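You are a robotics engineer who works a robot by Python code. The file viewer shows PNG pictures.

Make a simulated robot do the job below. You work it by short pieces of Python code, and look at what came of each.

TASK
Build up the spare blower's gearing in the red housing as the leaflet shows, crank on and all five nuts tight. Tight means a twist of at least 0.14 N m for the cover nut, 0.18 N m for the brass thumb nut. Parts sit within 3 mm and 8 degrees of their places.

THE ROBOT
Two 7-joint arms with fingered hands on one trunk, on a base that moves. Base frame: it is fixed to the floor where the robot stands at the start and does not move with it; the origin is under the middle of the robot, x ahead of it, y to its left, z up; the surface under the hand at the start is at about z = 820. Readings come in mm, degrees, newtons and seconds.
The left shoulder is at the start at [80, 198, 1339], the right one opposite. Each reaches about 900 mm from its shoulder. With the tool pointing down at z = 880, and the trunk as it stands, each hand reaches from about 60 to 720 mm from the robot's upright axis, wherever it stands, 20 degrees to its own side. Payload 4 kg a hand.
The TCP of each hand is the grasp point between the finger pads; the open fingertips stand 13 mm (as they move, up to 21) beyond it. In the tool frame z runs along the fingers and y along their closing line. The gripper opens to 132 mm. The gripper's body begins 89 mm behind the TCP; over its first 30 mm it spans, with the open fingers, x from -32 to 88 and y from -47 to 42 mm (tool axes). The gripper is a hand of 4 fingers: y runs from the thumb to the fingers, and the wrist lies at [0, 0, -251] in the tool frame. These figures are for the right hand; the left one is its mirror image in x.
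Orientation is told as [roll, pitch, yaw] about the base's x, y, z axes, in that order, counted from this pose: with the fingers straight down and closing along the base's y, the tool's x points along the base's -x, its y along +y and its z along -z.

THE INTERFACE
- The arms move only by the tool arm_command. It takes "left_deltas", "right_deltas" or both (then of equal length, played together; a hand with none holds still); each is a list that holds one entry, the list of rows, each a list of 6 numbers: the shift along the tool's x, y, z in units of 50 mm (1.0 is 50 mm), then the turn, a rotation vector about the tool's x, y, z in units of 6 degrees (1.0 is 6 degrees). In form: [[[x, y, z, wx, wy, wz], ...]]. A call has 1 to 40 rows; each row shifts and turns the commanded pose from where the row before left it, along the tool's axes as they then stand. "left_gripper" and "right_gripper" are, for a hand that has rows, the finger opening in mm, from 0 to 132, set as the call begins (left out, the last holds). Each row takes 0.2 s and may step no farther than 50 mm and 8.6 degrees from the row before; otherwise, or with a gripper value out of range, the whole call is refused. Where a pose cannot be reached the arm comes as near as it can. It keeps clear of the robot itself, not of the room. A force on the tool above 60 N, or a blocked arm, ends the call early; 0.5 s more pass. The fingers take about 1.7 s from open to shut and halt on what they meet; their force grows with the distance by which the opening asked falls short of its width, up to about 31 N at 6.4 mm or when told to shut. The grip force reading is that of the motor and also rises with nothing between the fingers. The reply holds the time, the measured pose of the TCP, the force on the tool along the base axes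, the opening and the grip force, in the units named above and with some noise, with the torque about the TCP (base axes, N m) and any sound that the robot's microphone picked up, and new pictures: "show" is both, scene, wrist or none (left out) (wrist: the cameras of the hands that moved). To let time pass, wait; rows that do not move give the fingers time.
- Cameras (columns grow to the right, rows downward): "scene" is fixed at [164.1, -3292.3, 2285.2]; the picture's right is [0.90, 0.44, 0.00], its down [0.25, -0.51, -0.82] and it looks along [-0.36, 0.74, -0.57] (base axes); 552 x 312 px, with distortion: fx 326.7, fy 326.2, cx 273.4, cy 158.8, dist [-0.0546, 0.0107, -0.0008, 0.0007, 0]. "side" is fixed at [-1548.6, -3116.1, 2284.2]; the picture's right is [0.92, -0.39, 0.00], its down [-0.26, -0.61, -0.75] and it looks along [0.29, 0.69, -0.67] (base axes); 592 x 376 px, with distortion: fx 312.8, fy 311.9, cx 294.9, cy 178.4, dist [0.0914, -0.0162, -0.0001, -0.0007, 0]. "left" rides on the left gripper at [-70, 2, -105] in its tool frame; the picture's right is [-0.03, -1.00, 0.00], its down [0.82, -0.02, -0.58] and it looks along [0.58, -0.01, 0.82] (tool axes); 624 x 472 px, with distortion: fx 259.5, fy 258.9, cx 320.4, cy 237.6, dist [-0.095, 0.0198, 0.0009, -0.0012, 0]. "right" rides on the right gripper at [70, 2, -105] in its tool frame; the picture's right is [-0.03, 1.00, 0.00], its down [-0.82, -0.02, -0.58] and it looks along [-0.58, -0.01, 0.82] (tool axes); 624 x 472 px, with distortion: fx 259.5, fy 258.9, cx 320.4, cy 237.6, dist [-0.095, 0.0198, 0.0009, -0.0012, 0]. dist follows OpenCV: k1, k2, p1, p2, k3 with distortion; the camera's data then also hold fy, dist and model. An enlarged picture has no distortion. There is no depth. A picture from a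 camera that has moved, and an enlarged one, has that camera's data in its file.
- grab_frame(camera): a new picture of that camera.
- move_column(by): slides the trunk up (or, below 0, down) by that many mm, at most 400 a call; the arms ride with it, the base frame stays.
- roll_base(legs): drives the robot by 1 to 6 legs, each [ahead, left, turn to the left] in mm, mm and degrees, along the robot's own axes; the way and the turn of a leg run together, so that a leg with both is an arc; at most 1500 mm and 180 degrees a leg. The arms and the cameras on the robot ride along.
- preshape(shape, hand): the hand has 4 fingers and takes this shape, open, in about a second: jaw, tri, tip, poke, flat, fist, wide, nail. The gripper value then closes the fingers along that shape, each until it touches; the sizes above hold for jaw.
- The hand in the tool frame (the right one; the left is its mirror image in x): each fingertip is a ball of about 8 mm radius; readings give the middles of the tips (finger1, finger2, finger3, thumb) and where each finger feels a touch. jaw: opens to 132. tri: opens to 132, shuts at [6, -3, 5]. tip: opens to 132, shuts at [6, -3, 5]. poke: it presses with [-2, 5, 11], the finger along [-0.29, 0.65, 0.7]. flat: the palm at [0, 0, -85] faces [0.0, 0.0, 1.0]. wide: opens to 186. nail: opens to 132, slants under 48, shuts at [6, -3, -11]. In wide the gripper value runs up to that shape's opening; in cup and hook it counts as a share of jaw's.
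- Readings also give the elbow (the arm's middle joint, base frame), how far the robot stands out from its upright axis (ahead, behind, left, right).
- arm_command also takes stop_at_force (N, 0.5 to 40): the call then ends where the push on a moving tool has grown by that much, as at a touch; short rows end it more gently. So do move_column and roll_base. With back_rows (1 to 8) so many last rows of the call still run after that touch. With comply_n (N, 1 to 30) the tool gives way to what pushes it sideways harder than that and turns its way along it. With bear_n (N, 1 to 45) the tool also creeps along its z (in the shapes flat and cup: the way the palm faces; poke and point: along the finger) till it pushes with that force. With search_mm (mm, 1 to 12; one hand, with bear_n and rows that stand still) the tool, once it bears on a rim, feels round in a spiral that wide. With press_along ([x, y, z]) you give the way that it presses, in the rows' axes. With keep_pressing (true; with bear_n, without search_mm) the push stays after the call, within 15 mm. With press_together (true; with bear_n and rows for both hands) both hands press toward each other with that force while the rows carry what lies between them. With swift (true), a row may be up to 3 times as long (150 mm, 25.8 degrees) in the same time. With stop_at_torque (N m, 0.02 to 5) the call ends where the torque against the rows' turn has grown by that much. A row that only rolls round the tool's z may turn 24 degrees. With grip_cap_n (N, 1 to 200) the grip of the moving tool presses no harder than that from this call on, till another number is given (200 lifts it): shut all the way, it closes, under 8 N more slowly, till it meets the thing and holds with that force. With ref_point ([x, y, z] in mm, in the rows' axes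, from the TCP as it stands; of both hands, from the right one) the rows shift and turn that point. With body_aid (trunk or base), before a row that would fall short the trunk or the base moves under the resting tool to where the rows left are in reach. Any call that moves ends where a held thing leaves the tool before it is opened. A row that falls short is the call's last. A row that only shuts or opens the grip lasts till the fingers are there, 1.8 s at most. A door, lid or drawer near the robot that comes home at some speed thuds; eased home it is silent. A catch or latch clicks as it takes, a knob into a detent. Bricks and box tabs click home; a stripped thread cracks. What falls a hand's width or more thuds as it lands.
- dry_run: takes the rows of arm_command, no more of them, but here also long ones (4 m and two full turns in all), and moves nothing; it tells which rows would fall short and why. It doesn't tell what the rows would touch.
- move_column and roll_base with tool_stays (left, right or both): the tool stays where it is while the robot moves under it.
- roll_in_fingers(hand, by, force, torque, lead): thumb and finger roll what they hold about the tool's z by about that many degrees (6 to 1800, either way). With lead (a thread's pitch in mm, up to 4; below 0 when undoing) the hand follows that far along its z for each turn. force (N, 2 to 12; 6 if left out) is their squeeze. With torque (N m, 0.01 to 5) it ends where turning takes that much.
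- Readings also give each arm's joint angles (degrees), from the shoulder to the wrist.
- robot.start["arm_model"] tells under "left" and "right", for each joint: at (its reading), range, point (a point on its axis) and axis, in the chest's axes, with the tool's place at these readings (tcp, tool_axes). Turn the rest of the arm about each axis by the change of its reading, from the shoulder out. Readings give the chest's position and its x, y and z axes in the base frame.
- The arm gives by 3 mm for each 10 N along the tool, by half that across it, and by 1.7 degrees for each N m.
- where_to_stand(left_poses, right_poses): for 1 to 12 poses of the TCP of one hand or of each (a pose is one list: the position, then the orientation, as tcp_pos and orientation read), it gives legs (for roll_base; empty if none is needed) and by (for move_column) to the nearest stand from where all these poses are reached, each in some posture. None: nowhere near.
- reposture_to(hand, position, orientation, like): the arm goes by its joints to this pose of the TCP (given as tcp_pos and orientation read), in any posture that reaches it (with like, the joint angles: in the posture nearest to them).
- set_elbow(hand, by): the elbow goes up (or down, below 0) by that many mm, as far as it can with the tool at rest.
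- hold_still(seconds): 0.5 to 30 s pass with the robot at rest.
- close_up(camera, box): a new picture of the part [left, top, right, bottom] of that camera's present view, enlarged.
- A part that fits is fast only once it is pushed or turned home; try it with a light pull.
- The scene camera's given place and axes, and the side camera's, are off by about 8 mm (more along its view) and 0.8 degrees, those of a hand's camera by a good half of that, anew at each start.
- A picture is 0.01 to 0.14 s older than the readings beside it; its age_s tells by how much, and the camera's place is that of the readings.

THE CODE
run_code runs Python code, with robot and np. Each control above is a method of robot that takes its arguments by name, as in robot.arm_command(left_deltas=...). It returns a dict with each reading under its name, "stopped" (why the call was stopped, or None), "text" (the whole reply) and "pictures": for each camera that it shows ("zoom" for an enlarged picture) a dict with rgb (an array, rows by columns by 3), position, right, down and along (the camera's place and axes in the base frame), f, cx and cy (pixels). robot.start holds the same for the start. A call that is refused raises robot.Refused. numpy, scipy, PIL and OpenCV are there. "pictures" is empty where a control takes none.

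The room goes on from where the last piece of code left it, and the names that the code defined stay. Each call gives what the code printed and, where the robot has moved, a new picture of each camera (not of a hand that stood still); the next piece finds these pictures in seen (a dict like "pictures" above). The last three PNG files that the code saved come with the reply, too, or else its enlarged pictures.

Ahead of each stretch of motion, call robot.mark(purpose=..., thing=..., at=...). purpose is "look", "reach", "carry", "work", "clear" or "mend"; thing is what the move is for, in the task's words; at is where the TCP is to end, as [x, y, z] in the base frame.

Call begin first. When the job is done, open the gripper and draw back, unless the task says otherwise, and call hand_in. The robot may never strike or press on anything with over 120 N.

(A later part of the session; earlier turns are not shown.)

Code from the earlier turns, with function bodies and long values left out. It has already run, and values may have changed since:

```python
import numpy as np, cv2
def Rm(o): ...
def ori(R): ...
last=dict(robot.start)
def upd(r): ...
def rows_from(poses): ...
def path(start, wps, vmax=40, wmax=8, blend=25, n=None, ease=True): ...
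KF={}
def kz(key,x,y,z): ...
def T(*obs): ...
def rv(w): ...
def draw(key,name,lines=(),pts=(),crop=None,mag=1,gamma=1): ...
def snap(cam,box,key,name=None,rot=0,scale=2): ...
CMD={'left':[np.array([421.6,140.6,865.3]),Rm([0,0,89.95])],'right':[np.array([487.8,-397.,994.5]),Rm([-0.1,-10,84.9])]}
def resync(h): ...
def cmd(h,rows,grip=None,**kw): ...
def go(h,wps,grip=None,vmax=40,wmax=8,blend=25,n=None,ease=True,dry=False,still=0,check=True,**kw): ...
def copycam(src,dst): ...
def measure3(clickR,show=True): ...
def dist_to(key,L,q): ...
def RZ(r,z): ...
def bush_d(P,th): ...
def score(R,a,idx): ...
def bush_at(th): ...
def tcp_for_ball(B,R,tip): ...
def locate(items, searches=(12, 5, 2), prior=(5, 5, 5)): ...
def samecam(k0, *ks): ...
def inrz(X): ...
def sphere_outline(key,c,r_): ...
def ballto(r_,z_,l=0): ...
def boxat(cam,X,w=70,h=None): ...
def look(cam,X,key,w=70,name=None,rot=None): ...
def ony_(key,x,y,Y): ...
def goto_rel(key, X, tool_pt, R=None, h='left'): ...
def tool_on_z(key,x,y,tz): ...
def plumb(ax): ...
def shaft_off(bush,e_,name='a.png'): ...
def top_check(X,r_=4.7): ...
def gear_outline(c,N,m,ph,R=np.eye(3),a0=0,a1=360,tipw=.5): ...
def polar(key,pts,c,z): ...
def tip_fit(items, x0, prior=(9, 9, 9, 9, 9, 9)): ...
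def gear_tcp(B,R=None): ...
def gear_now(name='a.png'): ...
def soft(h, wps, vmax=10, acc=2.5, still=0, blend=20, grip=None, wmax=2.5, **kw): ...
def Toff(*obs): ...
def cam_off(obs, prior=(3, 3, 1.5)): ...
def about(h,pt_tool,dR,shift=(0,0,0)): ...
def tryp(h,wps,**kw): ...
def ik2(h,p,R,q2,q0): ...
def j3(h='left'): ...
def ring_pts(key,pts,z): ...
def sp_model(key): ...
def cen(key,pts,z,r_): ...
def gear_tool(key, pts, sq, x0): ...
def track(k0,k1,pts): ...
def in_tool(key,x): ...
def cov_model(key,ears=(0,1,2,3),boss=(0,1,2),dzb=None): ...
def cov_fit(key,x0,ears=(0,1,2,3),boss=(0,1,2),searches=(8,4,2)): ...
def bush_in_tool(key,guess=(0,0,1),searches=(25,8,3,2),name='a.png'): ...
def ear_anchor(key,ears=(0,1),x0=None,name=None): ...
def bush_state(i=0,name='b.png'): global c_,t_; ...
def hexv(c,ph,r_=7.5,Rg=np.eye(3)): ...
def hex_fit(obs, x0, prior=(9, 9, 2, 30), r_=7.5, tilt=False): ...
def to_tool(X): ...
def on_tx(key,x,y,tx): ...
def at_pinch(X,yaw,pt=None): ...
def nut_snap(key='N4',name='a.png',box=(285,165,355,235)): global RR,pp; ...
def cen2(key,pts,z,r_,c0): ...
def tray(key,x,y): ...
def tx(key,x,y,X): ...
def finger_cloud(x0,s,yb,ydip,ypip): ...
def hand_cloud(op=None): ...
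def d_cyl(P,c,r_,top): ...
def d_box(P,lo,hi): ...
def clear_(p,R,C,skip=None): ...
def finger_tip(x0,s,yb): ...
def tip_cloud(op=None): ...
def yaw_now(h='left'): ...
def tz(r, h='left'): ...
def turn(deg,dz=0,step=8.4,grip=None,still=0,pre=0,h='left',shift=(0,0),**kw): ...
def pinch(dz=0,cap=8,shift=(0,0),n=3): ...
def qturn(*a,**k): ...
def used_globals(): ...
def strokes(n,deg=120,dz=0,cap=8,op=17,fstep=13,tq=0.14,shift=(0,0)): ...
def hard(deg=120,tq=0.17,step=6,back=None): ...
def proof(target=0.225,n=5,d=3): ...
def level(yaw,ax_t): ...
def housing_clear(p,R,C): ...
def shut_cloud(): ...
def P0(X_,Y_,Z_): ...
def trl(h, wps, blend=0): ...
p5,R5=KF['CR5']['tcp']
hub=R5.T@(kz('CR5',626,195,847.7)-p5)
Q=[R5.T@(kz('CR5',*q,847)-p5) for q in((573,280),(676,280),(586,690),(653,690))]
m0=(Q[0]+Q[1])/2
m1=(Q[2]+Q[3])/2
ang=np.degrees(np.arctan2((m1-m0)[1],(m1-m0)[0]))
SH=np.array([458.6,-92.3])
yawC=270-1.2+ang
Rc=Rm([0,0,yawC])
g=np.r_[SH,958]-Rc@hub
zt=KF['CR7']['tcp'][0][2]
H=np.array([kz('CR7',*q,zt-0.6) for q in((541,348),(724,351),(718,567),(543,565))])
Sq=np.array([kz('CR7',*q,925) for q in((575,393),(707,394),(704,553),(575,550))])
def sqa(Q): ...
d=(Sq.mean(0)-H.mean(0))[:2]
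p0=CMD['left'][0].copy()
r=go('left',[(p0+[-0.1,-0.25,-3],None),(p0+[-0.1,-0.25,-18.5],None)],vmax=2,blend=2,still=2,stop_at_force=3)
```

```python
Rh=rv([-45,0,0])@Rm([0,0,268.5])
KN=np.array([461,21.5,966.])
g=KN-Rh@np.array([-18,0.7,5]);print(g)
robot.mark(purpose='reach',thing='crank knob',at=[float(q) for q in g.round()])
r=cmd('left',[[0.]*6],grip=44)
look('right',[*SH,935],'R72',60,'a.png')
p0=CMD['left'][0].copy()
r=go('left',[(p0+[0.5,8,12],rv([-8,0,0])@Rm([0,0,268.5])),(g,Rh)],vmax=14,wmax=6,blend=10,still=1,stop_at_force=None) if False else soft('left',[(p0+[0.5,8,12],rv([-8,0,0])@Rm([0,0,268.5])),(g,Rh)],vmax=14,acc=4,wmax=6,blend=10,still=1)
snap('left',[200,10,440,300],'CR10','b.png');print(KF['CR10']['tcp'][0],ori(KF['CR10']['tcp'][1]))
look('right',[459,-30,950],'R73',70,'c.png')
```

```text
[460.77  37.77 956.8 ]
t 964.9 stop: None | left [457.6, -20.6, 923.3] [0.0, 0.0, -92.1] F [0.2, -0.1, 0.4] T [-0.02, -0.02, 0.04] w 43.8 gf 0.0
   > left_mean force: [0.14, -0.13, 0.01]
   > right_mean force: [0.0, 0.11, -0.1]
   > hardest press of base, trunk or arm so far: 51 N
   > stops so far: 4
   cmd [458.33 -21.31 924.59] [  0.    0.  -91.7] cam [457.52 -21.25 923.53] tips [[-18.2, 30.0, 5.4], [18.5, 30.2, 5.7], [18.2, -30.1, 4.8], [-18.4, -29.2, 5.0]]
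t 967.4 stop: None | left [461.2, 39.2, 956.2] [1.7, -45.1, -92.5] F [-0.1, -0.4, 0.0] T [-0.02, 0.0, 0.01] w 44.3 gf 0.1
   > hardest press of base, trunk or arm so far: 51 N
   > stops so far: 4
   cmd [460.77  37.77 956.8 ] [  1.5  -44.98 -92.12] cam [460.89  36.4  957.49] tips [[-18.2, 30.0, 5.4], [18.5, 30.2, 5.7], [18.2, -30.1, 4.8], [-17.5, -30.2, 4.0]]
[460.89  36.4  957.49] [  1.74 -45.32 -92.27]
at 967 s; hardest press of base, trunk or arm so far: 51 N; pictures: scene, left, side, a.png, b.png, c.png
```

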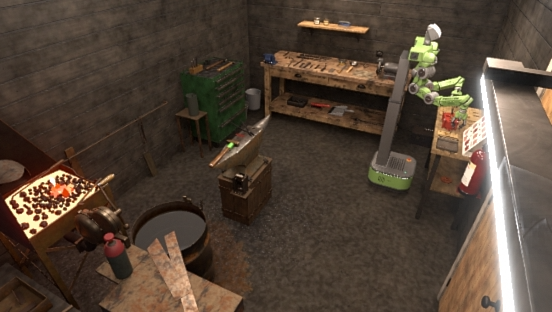

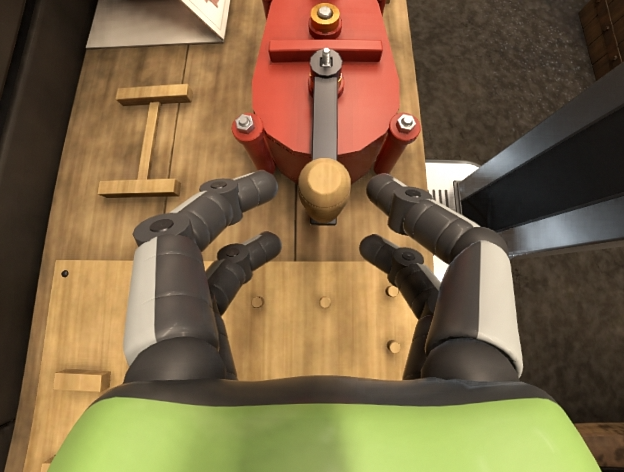

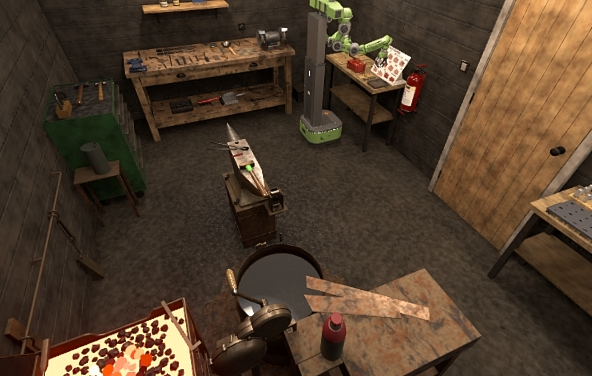

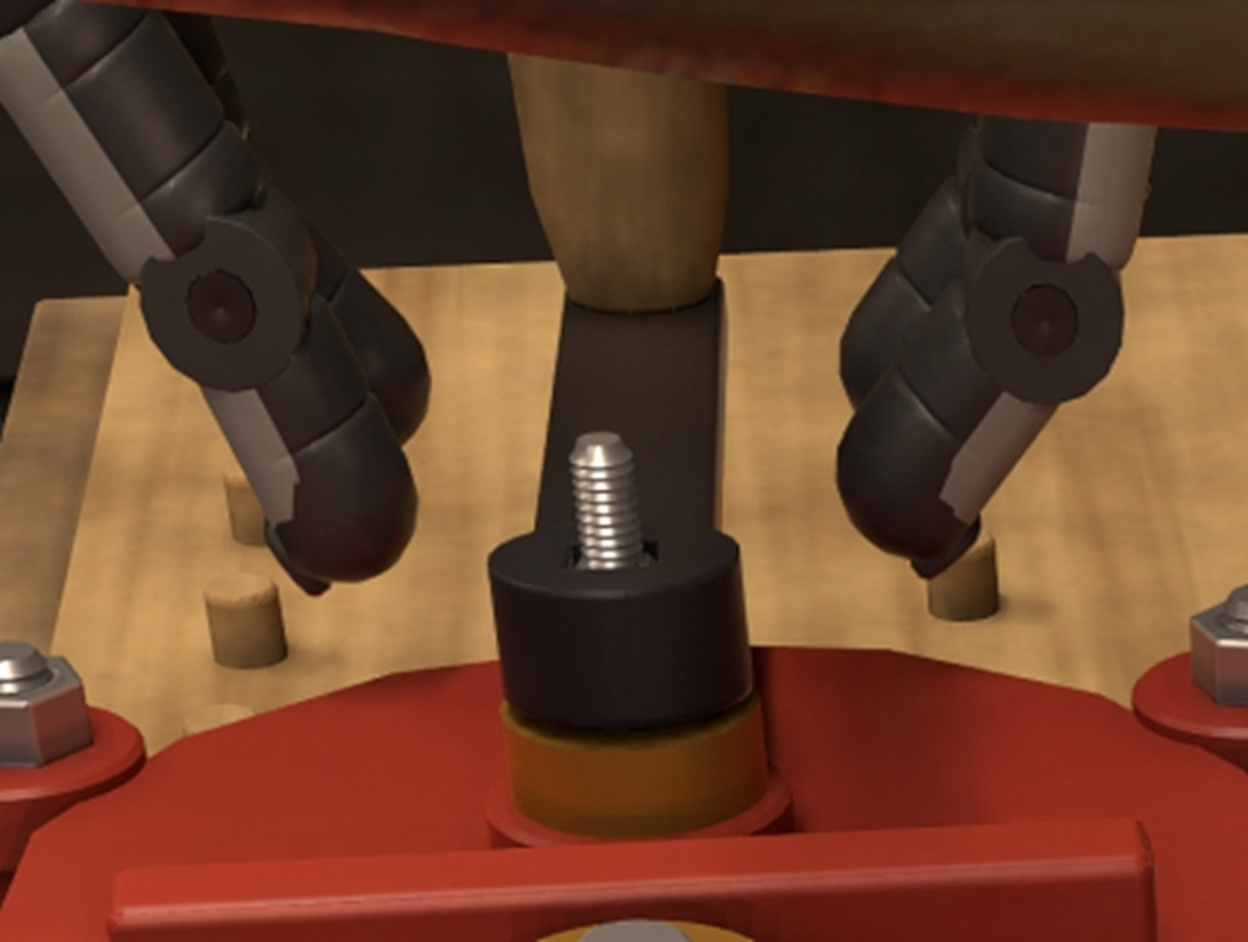

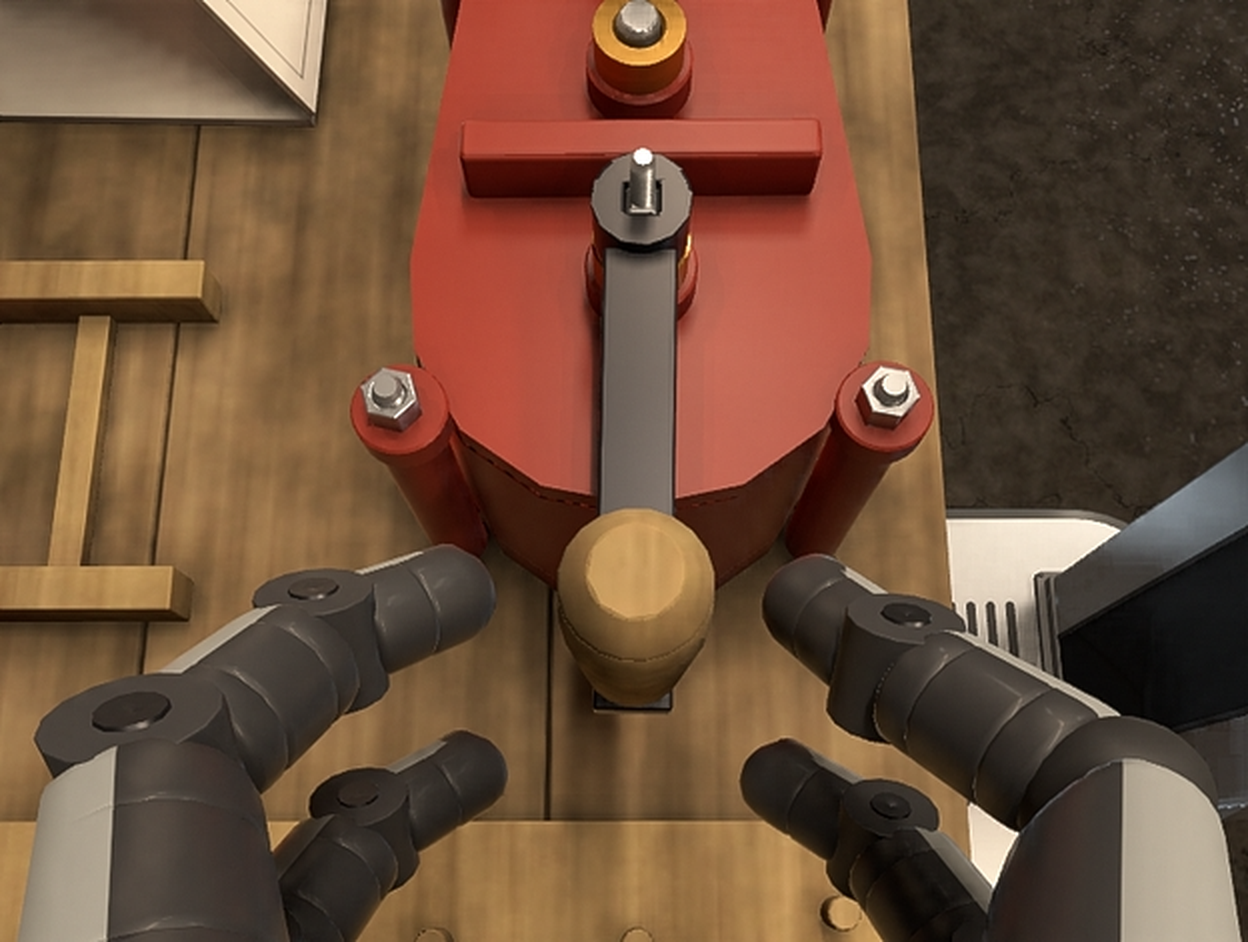

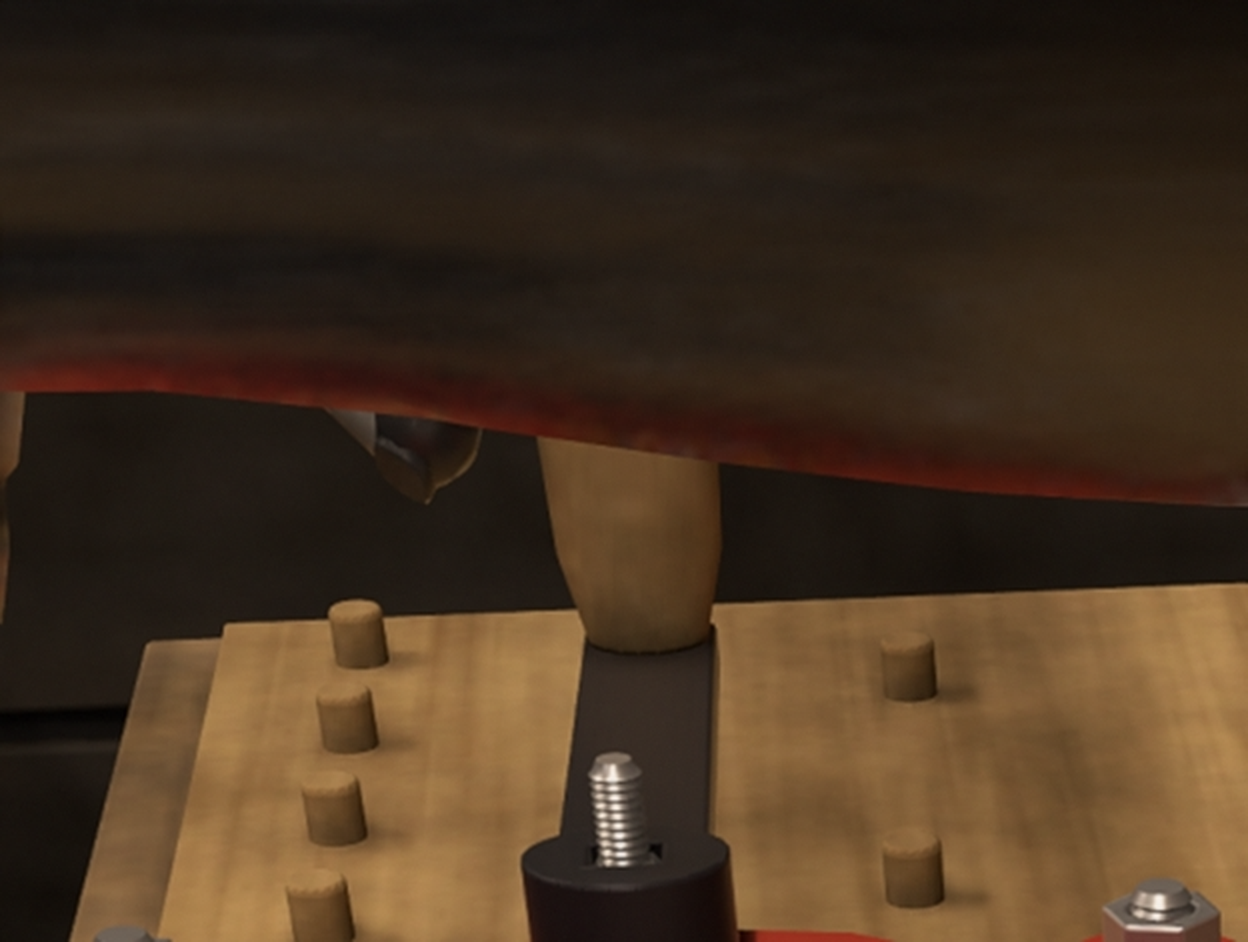

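```python
pk,Rk=KF['CR10']['tcp']
for z in(972,976,980):
    a,b=kz('CR10',558,592,z),kz('CR10',714,592,z);print(z,(a+b)/2,np.linalg.norm(a-b))
print('top',kz('CR10',636,575,983),'pads',pk+Rk@[-18,30,5],pk+Rk@[-18,-30,5])
print('hub',kz('CR10',642,197,925.5),'tip',kz('CR10',643,157,936))
look('right',[442,-358,838],'TN2',30,'a.png')
draw('TN1','b.png');print(KF['TN1']['position'],KF['TN2']['position'])
snap('left',[300,35,352,87],'CR11','c.png',rot=180)
```

```text
972 [459.36  20.5  972.  ] 24.2635343506275
976 [459.43  22.02 976.  ] 23.422331370802976
980 [459.49  23.54 980.  ] 22.581128390978396
top [459.52  22.16 983.  ] pads [490.39  19.66 967.42] [430.41  20.74 966.14]
hub [456.24 -95.93 925.5 ] tip [456.23 -95.87 936.  ]
[ 431.97 -334.58  966.2 ] [ 475.93 -595.   1091.25]
at 967 s; hardest press of base, trunk or arm so far: 51 N; pictures: a.png, b.png, c.png
```

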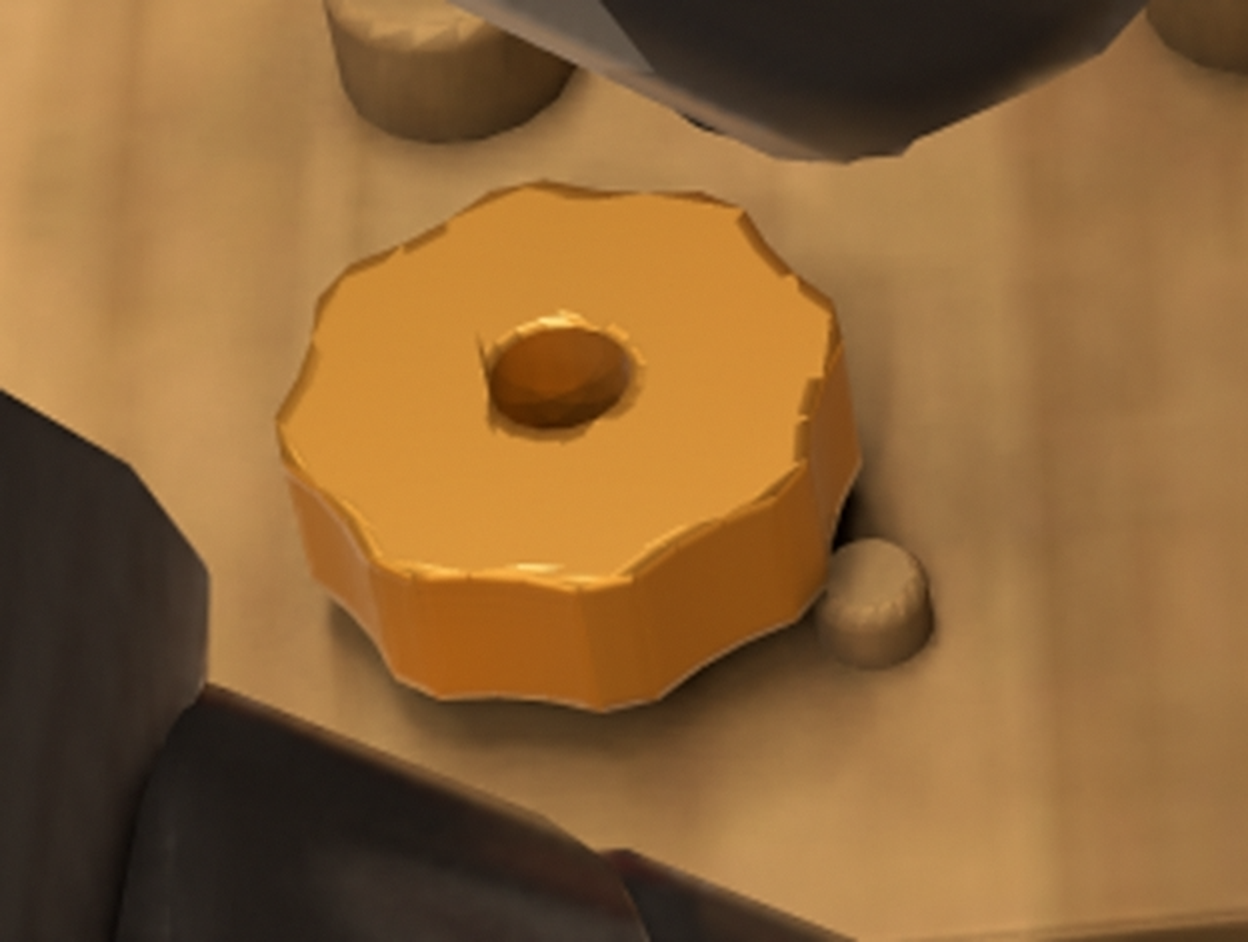

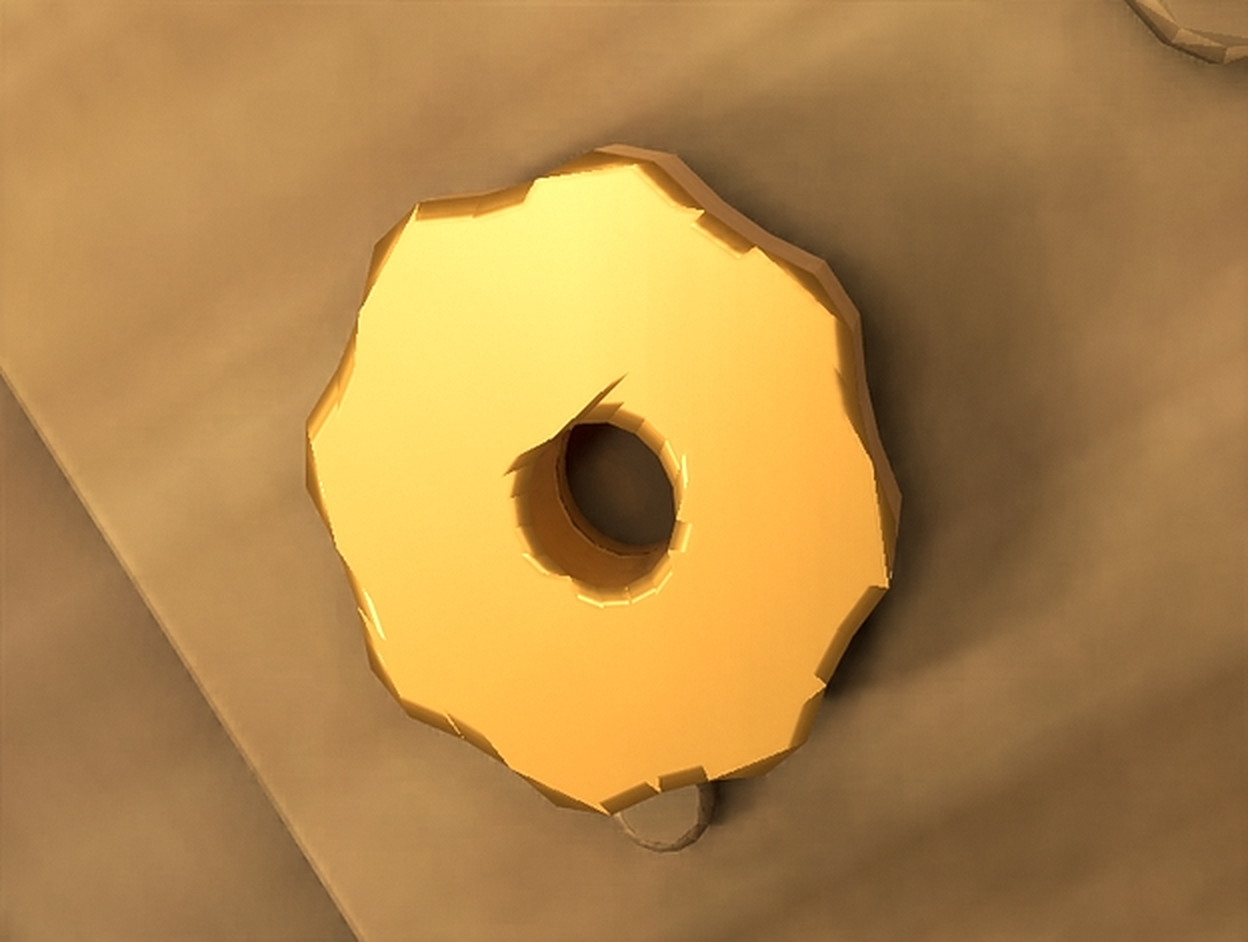

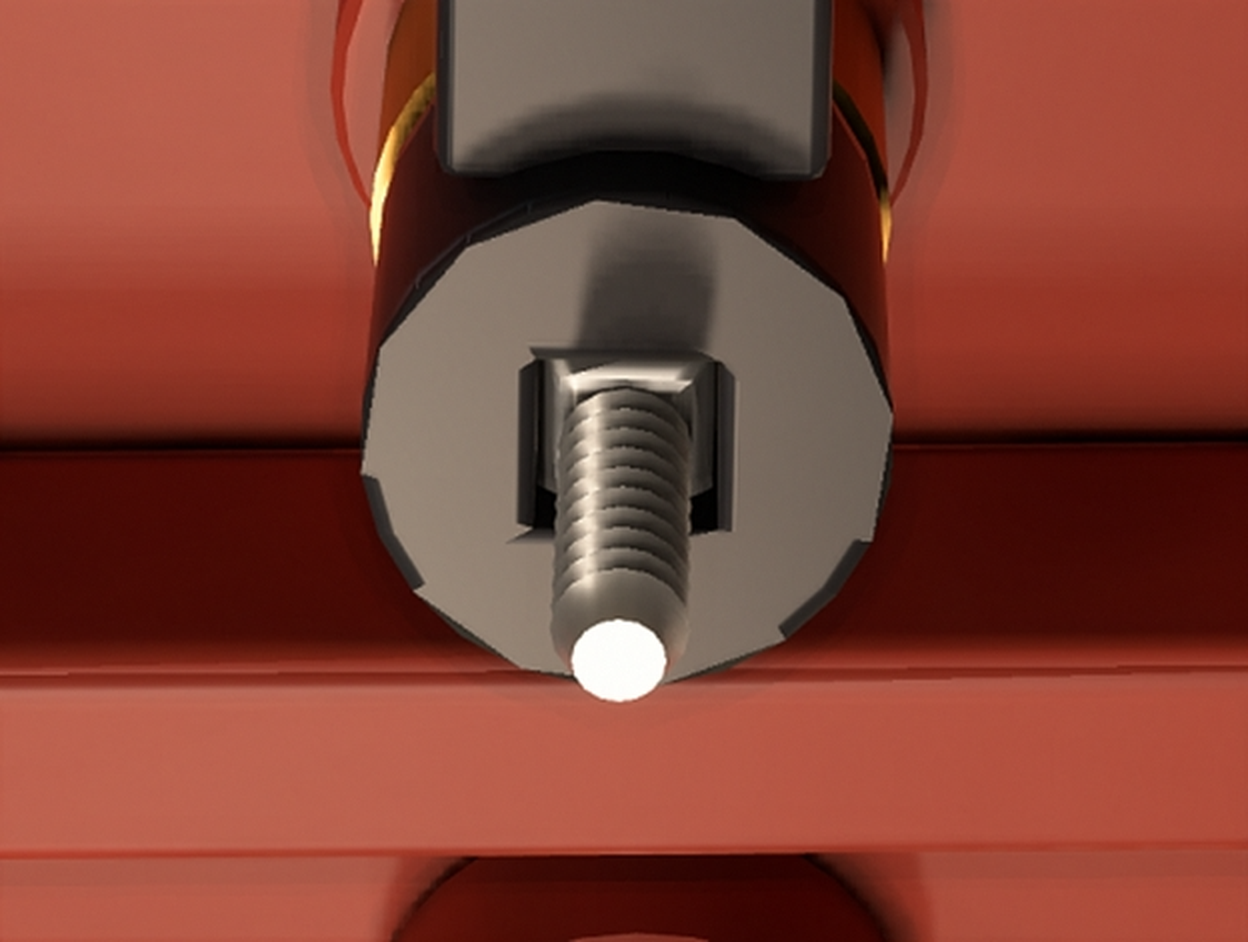

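```python
print('centre',T(('TN2',561,377),('TN1',597,508)))
print('peg top',T(('TN2',876,580),('TN1',664,805)))
for z in(842,844):
    L=np.array([kz('TN1',*q,z) for q in((640,152),(843,290),(897,545),(788,760),(580,810),(385,690),(307,452),(395,222))]);c=L.mean(0)
    print(z,c,np.linalg.norm(L-c,axis=1).round(1),np.degrees(np.arctan2(*(L-c).T[1::-1])).round())
    Vv=np.array([kz('TN1',*q,z) for q in((745,228),(868,425),(830,672),(690,783),(480,750),(345,570),(357,330),(505,190))]);print(np.linalg.norm(Vv-c,axis=1).round(1))
    L=np.array([kz('TN2',*q,z) for q in((278,425),(330,285),(520,183),(722,200),(838,325),(795,490),(608,587),(392,570))]);c=L.mean(0)
    print(z,c,np.linalg.norm(L-c,axis=1).round(1),np.degrees(np.arctan2(*(L-c).T[1::-1])).round())
a=kz('TN2',580,590,843);print('side bottom',ony_('TN2',603,710,a[1]),a)
print('peg base',kz('TN2',876,630,828))
print('hub top',ony_('CR11',626,443,-92.3),'tip',ony_('CR11',619,660,-92.3),'arm top',ony_('CR11',630,175,-81))
print(last['right_joint angles'],last['right_elbow'],last["right joints allow a turn about the tool's z of"])
for yaw in(90,60,30,0):
    print(yaw,trl('right',[([441,-358,920],[0,0,yaw]),([441,-358,843],[0,0,yaw]),([441,-358,960],[0,0,yaw]),([458,-92,960],[0,0,yaw]),([458,-92,940],[0,0,yaw])]))
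```

```text
centre (array([ 439.75, -357.8 ,  841.23]), [0.4, 0.4])
peg top (array([ 453.64, -363.79,  831.52]), [0.49, 0.49])
842 [ 440.06 -357.14  842.  ] [13.3 13.6 13.2 13.4 13.4 13.5 13.2 13.2] [ 142.  100.   56.    9.  -37.  -81. -125. -169.]
[12.4 12.3 12.1 12.3 12.5 12.4 12.1 12.1]
842 [ 439.46 -358.82  842.  ] [13.3 13.5 13.6 13.4 13.3 13.8 13.6 13.5] [-175.  145.   99.   55.    9.  -37.  -80. -124.]
844 [ 439.93 -356.77  844.  ] [13.1 13.4 13.  13.2 13.2 13.3 13.  13. ] [ 142.  100.   56.    9.  -37.  -81. -125. -169.]
[12.2 12.1 11.9 12.1 12.3 12.2 11.9 11.9]
844 [ 439.76 -360.71  844.  ] [13.2 13.4 13.5 13.3 13.2 13.7 13.5 13.3] [-175.  145.   99.   55.    9.  -37.  -80. -124.]
side bottom [ 440.59 -373.1   834.47] [ 440.65 -373.1   843.  ]
peg base [ 452.8  -364.04  828.  ]
hub top [456.35 -92.3  928.88] tip [456.27 -92.3  939.42] arm top [456.6  -81.   926.48]
[33.0, -17.1, 83.5, 47.8, 114.9, 165.0, -98.6] [235.2, -388.7, 1148.7] [270.0, -80.0]
90 every row is in reach
60 every row is in reach
30 every row is in reach
0 every row is in reach
at 967 s; hardest press of base, trunk or arm so far: 51 N; pictures: scene, side
```

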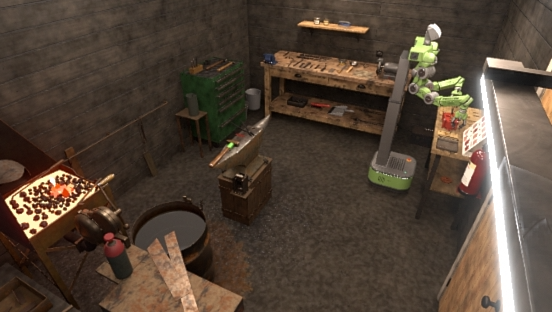

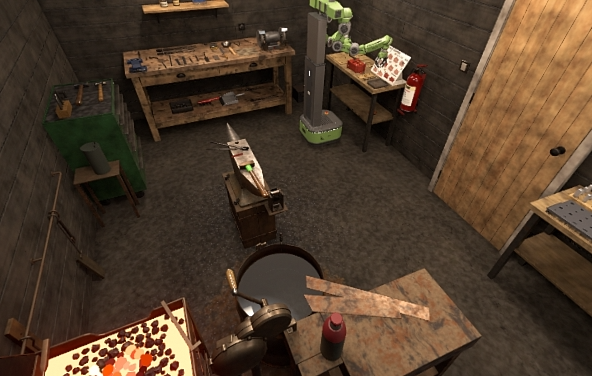

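```python
TN=np.array([439.9,-357.6]);SH=np.array([458.0,-92.3]);AXR=np.array([18,0,5.])
def rp(X,z,yaw):
    R_=Rm([0,0,yaw]);return (np.r_[X,z]-R_@AXR,R_)
for yaw in(167,):
    W=[rp(TN,900,yaw-20),rp(TN,838,yaw),rp(TN,960,yaw),rp(SH,965,yaw),rp(SH,945,yaw)]
    print(yaw,trl('right',W))
W=[rp(TN,960,120),rp(SH,965,120),rp(SH,945,120)]
for hi in(170,185,200): print('hi',hi,trl('right',W+[rp(SH,945,y) for y in np.arange(130,hi+1,5)]))
for lo in(-90,-120,-150): print('lo',lo,trl('right',W+[rp(SH,945,y) for y in np.arange(120,lo-1,-15)]))
```

```text
167 right hand would fall short: row 1 (row 1: the arm would meet the robot's body; short by 60.0 mm and 20.0 degrees; another posture of the arm reaches the last pose; with body_aid the robot looks for a place from which the rows are in reach)
hi 170 right hand would fall short: row 1, 2, 3, 4, 5, 6, 7, 8, 9, 10, 11, 12 (row 1: the arm would meet the robot's body; short by 68.0 mm and 14.0 degrees; another posture of the arm reaches the last pose; with body_aid the robot looks for a place from which the rows are in reach)
hi 185 right hand would fall short: row 1, 2, 3, 4, 5, 6, 7, 8, 9, 10, 11, 12, 13, 14, 15 (row 1: the arm would meet the robot's body; short by 68.0 mm and 14.0 degrees; another posture of the arm reaches the last pose; with body_aid the robot looks for a place from which the rows are in reach)
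hi 200 right hand would fall short: row 1, 2, 3, 4, 5, 6, 7, 8, 9, 10, 11, 12, 13, 14, 15, 16, 17, 18 (row 1: the arm would meet the robot's body; short by 68.0 mm and 14.0 degrees; another posture of the arm reaches the last pose; with body_aid the robot looks for a place from which the rows are in reach)
lo -90 right hand would fall short: row 1, 2, 3, 4, 5, 6, 7, 8, 9, 10, 11, 12, 13, 14, 15, 16, 17, 18 (row 1: the arm would meet the robot's body; short by 68.0 mm and 14.0 degrees; another posture of the arm reaches the last pose; with body_aid the robot looks for a place from which the rows are in reach)
lo -120 right hand would fall short: row 1, 2, 3, 4, 5, 6, 7, 8, 9, 10, 11, 12, 13, 14, 15, 16, 17, 18, 19, 20 (row 1: the arm would meet the robot's body; short by 68.0 mm and 14.0 degrees; another posture of the arm reaches the last pose; with body_aid the robot looks for a place from which the rows are in reach)
lo -150 right hand would fall short: row 1, 2, 3, 4, 5, 6, 7, 8, 9, 10, 11, 12, 13, 14, 15, 16, 17, 18, 19, 20, 21, 22 (row 1: the arm would meet the robot's body; short by 68.0 mm and 14.0 degrees; another posture of the arm reaches the last pose; with body_aid the robot looks for a place from which the rows are in reach)
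at 967 s; hardest press of base, trunk or arm so far: 51 N; pictures: scene, side
```

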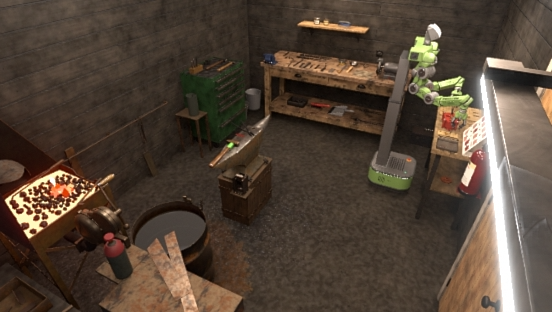

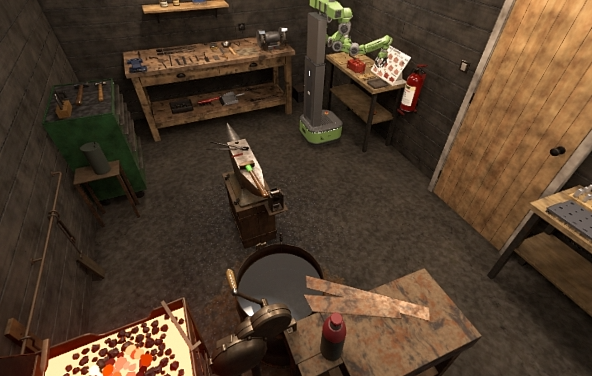

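```python
def sh(s): return s.replace('right hand would fall short: ','').replace('; another posture of the arm reaches the last pose; with body_aid the robot looks for a place from which the rows are in reach','')[:200]
for yaw in(77,32,-13,-58):
    W=[rp(TN,900,(yaw+85)/2),rp(TN,880,yaw),rp(TN,838,yaw),rp(TN,960,yaw),rp(SH,965,yaw),rp(SH,945,yaw)]
    print(yaw,sh(trl('right',W)))
W=[rp(TN,900,30),rp(TN,838,-13),rp(TN,960,-13),rp(SH,965,30),rp(SH,945,30)]
print('up',sh(trl('right',W+[rp(SH,945,y) for y in np.arange(40,201,10)])))
print('down',sh(trl('right',W+[rp(SH,945,y) for y in np.arange(20,-241,-10)])))
print(last['left_joint angles'],last['left_elbow'],last['chest position'])
print(robot.start['arm_model']['right'])
```

```text
77 every row is in reach
32 every row is in reach
-13 every row is in reach
-58 row 4 (row 4: the arm would meet the robot's body; short by 10.0 mm and 0.0 degrees)
up every row is in reach
down row 21, 22, 23, 24, 25, 26, 27, 28, 29, 30, 31, 32 (row 21: joint 6, 7 at its end (1 is at the shoulder); short by 5.0 mm and 8.0 degrees)
[24.3, -27.2, 64.1, 69.3, 152.1, 165.0, 97.6] [183.4, 96.0, 1078.9] [57.1, -127.7, 1345.5]
{'at': [-16.55, -47.21, 90.28, 74.99, 105.83, 163.86, 32.38], 'range': [[-107.0, 107.0], [-66.0, 124.0], [-26.0, 95.0], [2.0, 147.0], [-164.0, 164.0], [-164.0, 164.0], [-172.0, 172.0]], 'point': [[78.9, -197.7, 100.2], [78.9, -197.7, 0.2], [-39.1, -232.8, -114.0], [96.1, -192.6, -212.0], [195.0, -163.2, -197.8], [370.4, -111.1, -100.1], [370.5, -111.1, -170.1]], 'axis': [[0.0008, 0.0001, -1.0], [0.2848, -0.9586, 0.0001], [0.2848, -0.9586, 0.0001], [0.2848, -0.9586, 0.0001], [0.8456, 0.2513, 0.471], [0.7318, 0.4638, -0.4994], [0.001, 0.0002, -1.0]], 'slides': [False, False, False, False, False, False, False], 'tcp': [370.6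, -111.0, -351.4], 'tool_axes': [[-1.0, 0.0, -0.001], [0.0, 1.0, 0.0002], [0.001, 0.0002, -1.0]]}
at 967 s; hardest press of base, trunk or arm so far: 51 N; pictures: scene, side
```

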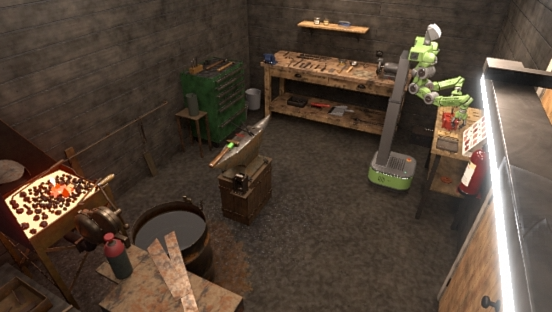

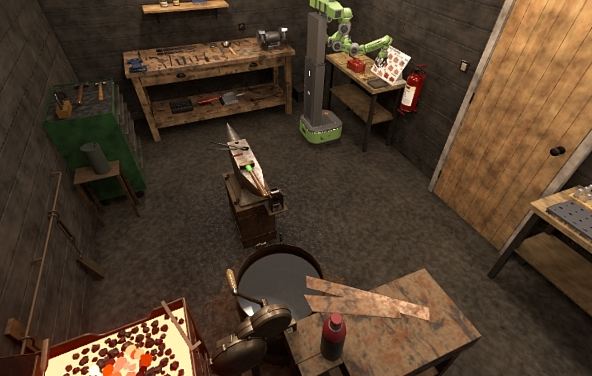

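```python
def way(dx=0,dy=0):
    o=np.array([dx,dy]);
    return [([500+dx,-440+dy,935],[0,0,45]),rp(TN+o+[6,-3],885,-8),rp(TN+o,860,-13),rp(TN+o,838,-13),rp(TN+o,870,-13),rp(TN+o+[12,35],915,10),rp(TN+o+[20,100],960,50),rp(SH+o,968,120),rp(SH+o,960,180)]
for dx,dy in((0,0),(-15,0),(-30,0),(-45,0),(0,-20),(0,-40),(-20,-20)):
    print(dx,dy,sh(trl('right',way(dx,dy))))
```

```text
0 0 every row is in reach
-15 0 every row is in reach
-30 0 every row is in reach
-45 0 every row is in reach
0 -20 every row is in reach
0 -40 every row is in reach
-20 -20 every row is in reach
at 967 s; hardest press of base, trunk or arm so far: 51 N; pictures: scene, side
```

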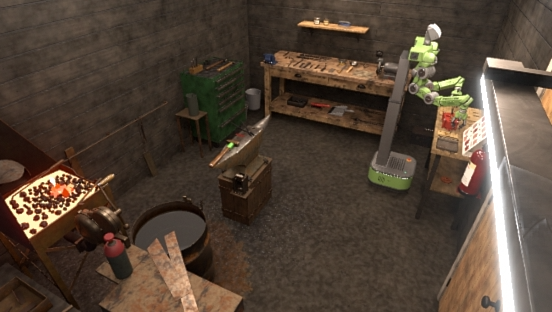

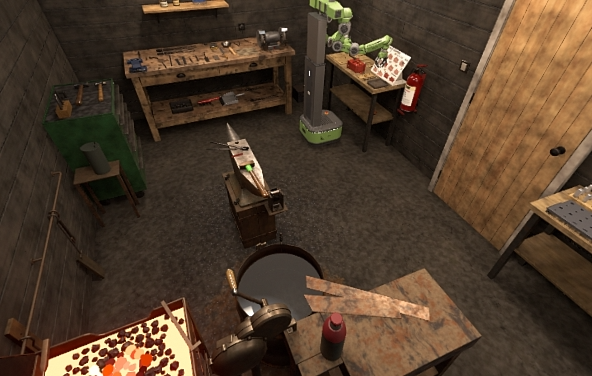

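```python
robot.mark(purpose='reach',thing='brass thumb nut',at=[457.4,-361.6,843])
r=upd(robot.preshape(shape='tip',hand='right'));resync('right');print(CMD['right'][0],ori(CMD['right'][1]))
W=[([500,-440,940],[0,0,45]),rp(TN+[4,-3],888,-9),rp(TN,868,-13)]
rows=rows_from(path(CMD['right'],W,30,7.5,20))+[[0.]*6]*2
print(robot.dry_run(right_deltas=[rows])['text'].split('\n')[0])
r=cmd('right',rows,grip=36,left_deltas=[[[0.]*6]*len(rows)],left_gripper=24.)
print(r['left_width'],r.get('left_touch'),r['left_wrist_force'],r['right_joint angles'])
look('right',[*TN,838],'TN3',110,'a.png');print(KF['TN3']['tcp'][0],ori(KF['TN3']['tcp'][1]))
```

```text
[ 487.31 -505.55  994.96] [ -0.2 -10.1  84.8]
every row is in reach
t 972.8 stop: None | right [456.2, -361.5, 872.7] [-0.3, 0.1, -12.7] F [-0.7, 0.7, -0.2] T [0.06, -0.01, -0.01] w 36.2 gf 0.1
   > left_mean force: [0.06, 0.38, 0.25]
   > left_touch: [[-16.3, 12.6, 4.0], -, -, [-17.3, -13.4, 3.4]]
   > right_mean force: [0.16, -0.21, -0.25]
   > hardest press of base, trunk or arm so far: 51 N
   > stops so far: 4
   cmd [ 457.44 -361.65  873.  ] [  0.   0. -13.] cam [ 454.76 -360.65  873.04] tips [[18.4, 26.8, 4.8], [-18.0, 26.4, 4.5], [-17.8, -26.3, 5.5], [17.8, -26.6, 5.6]]
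22.1 [[-16.3, 12.6, 4.0], None, None, [-17.3, -13.4, 3.4]] [0.2, 0.6, -0.3] [6.5, -22.9, 43.0, 92.1, 120.1, 147.4, 36.4]
[ 454.76 -360.65  873.04] [ -0.3    0.1  -12.58]
at 973 s; hardest press of base, trunk or arm so far: 51 N; pictures: scene, right, left, side, a.png
```

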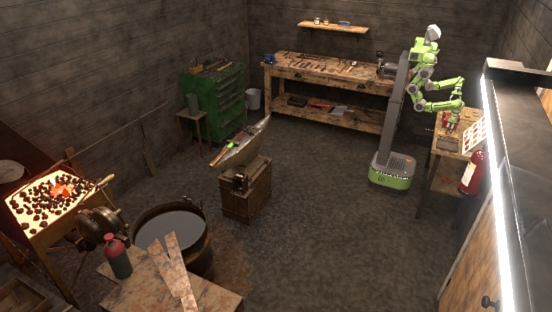

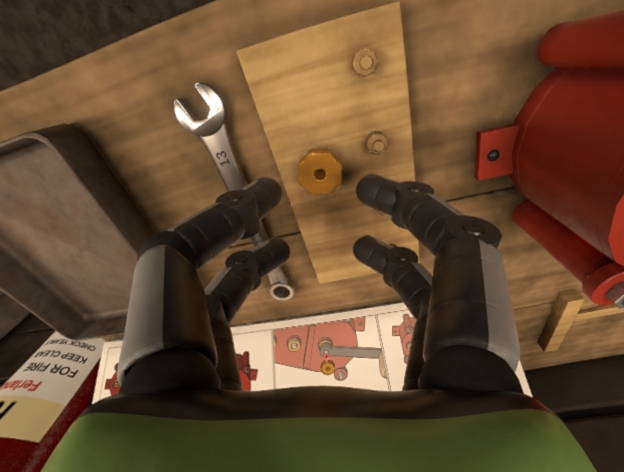

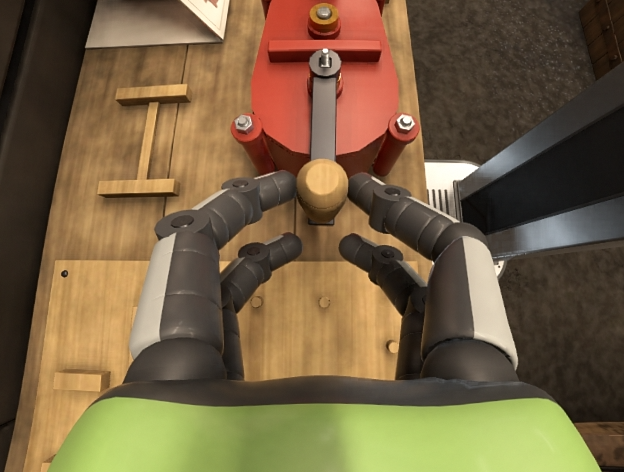

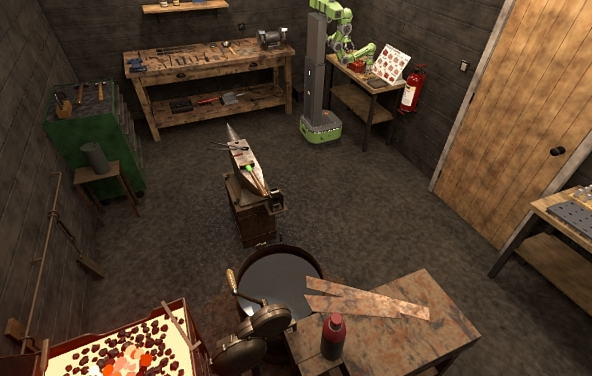

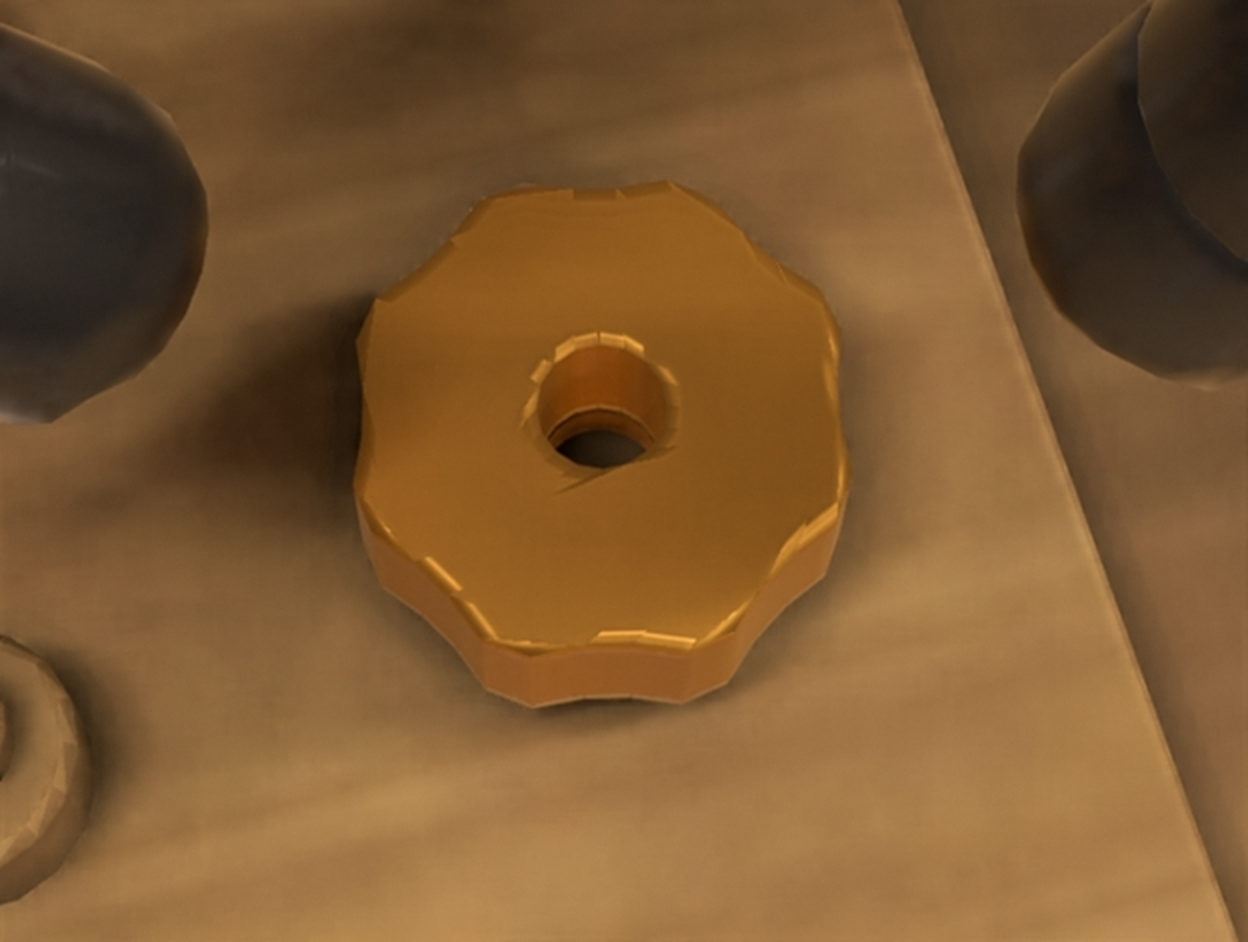

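```python
print(last['left_finger_force'],last['left_fingertips'])
print('centre',T(('TN3',603,407),('TN2',561,377)),T(('TN3',603,407),('TN1',597,508)))
for z in(841,842.5):
    L=np.array([kz('TN3',*q,z) for q in((365,322),(500,192),(688,187),(828,315),(845,495),(715,645),(505,648),(362,505))]);c=L.mean(0)
    print(z,c,np.linalg.norm(L-c,axis=1).round(1),np.degrees(np.arctan2(*(L-c).T[1::-1])).round())
print('board',kz('TN3',990,270,828))
snap('right',[265,305,400,392],'LF10','a.png',rot=180)
```

```text
0.2 [[-18.0, 20.5, 4.5], [18.1, 18.1, 4.8], [18.0, -16.9, 4.3], [-18.2, -19.0, 4.9]]
centre (array([ 439.17, -356.64,  839.92]), [0.0, 0.0]) (array([ 440.17, -357.59,  837.89]), [0.77, 0.77])
841 [ 438.77 -356.42  841.  ] [13.3 13.4 13.4 13.1 13.3 13.5 13.3 13.2] [  55.   10.  -35.  -81. -125. -170.  145.   99.]
842.5 [ 438.21 -356.26  842.5 ] [13.2 13.2 13.3 13.  13.2 13.3 13.2 13.1] [  55.   10.  -35.  -81. -125. -170.  145.   99.]
board [ 446.16 -381.9   828.  ]
at 973 s; hardest press of base, trunk or arm so far: 51 N; pictures: a.png
```

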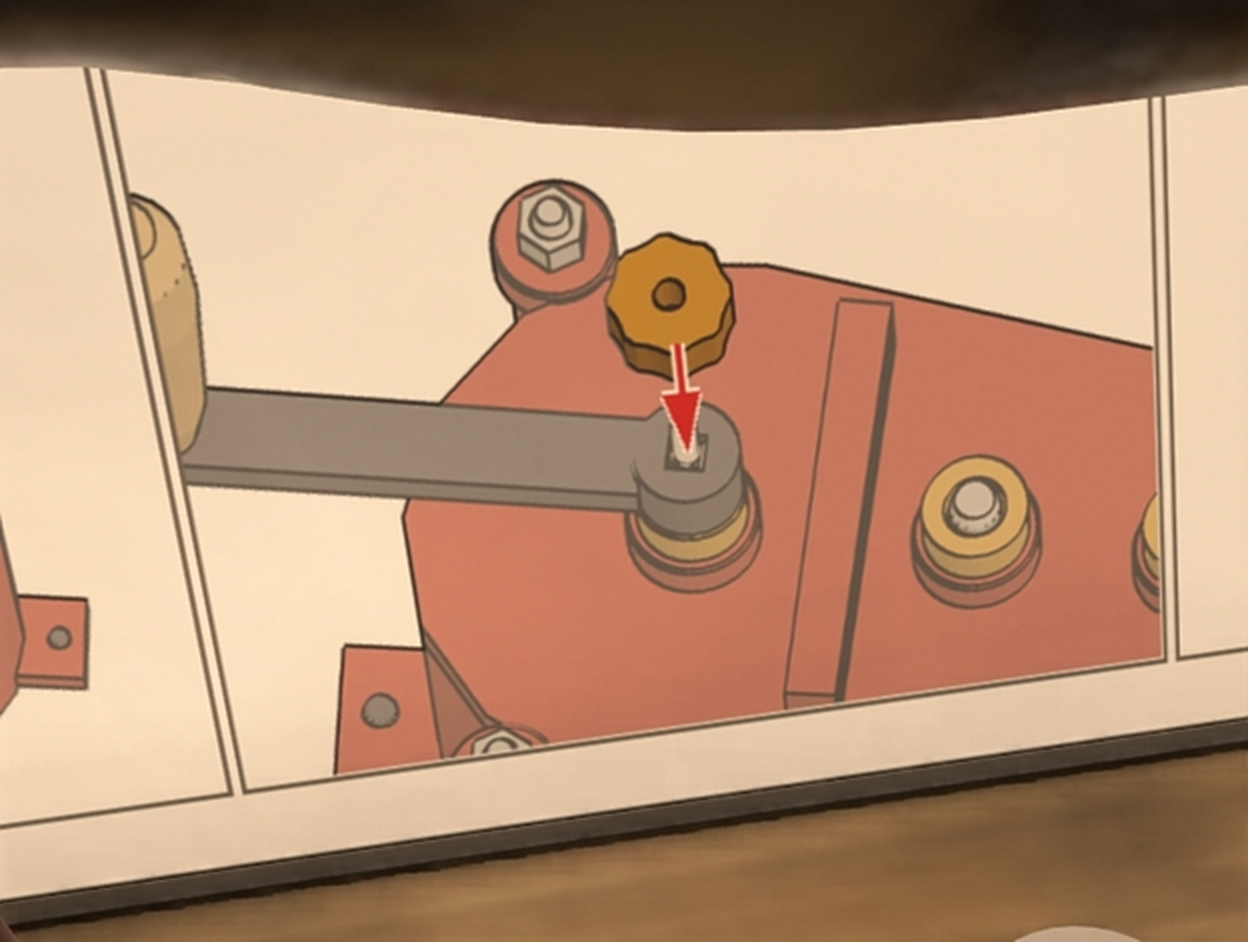

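```python
g=goto_rel('TN3',[438.95,-356.5,838.0],[18,0,5],R=KF['TN3']['tcp'][1],h='right');print(g,CMD['right'][0])
r=go('right',[(g+[0,0,10],None),(g,None)],vmax=4,blend=3,still=2,stop_at_force=2.5,grip=33)
print(r.get('right_touch'))
look('right',[*TN,838],'TN4',110,'a.png');pt,Rt=KF['TN4']['tcp'];print(pt,ori(Rt),pt+Rt@AXR)
```

```text
[ 459.21 -361.39  842.93] [ 457.44 -361.65  873.  ]
t 975.3 stop: None | right [458.0, -362.1, 842.7] [-0.3, 0.2, -12.7] F [-0.3, -0.6, -0.2] T [0.0, -0.02, -0.03] w 32.2 gf 0.2
   > left_mean force: [0.3, 0.15, 0.69]
   > left_touch: [[-16.6, 12.3, 3.9], -, -, [-16.5, -11.8, 4.0]]
   > right_mean force: [-0.08, -0.02, 0.07]
   > hardest press of base, trunk or arm so far: 51 N
   > stops so far: 4
   cmd [ 459.21 -361.39  842.93] [  0.   0. -13.] cam [ 456.11 -361.21  844.43] tips [[17.6, 24.4, 4.3], [-18.0, 23.8, 4.8], [-17.4, -24.0, 4.8], [18.4, -23.4, 4.6]]
None
[ 456.11 -361.21  844.43] [ -0.33   0.12 -12.59] [ 438.52 -357.32  839.47]
at 975 s; hardest press of base, trunk or arm so far: 51 N; pictures: scene, right, side, a.png
```

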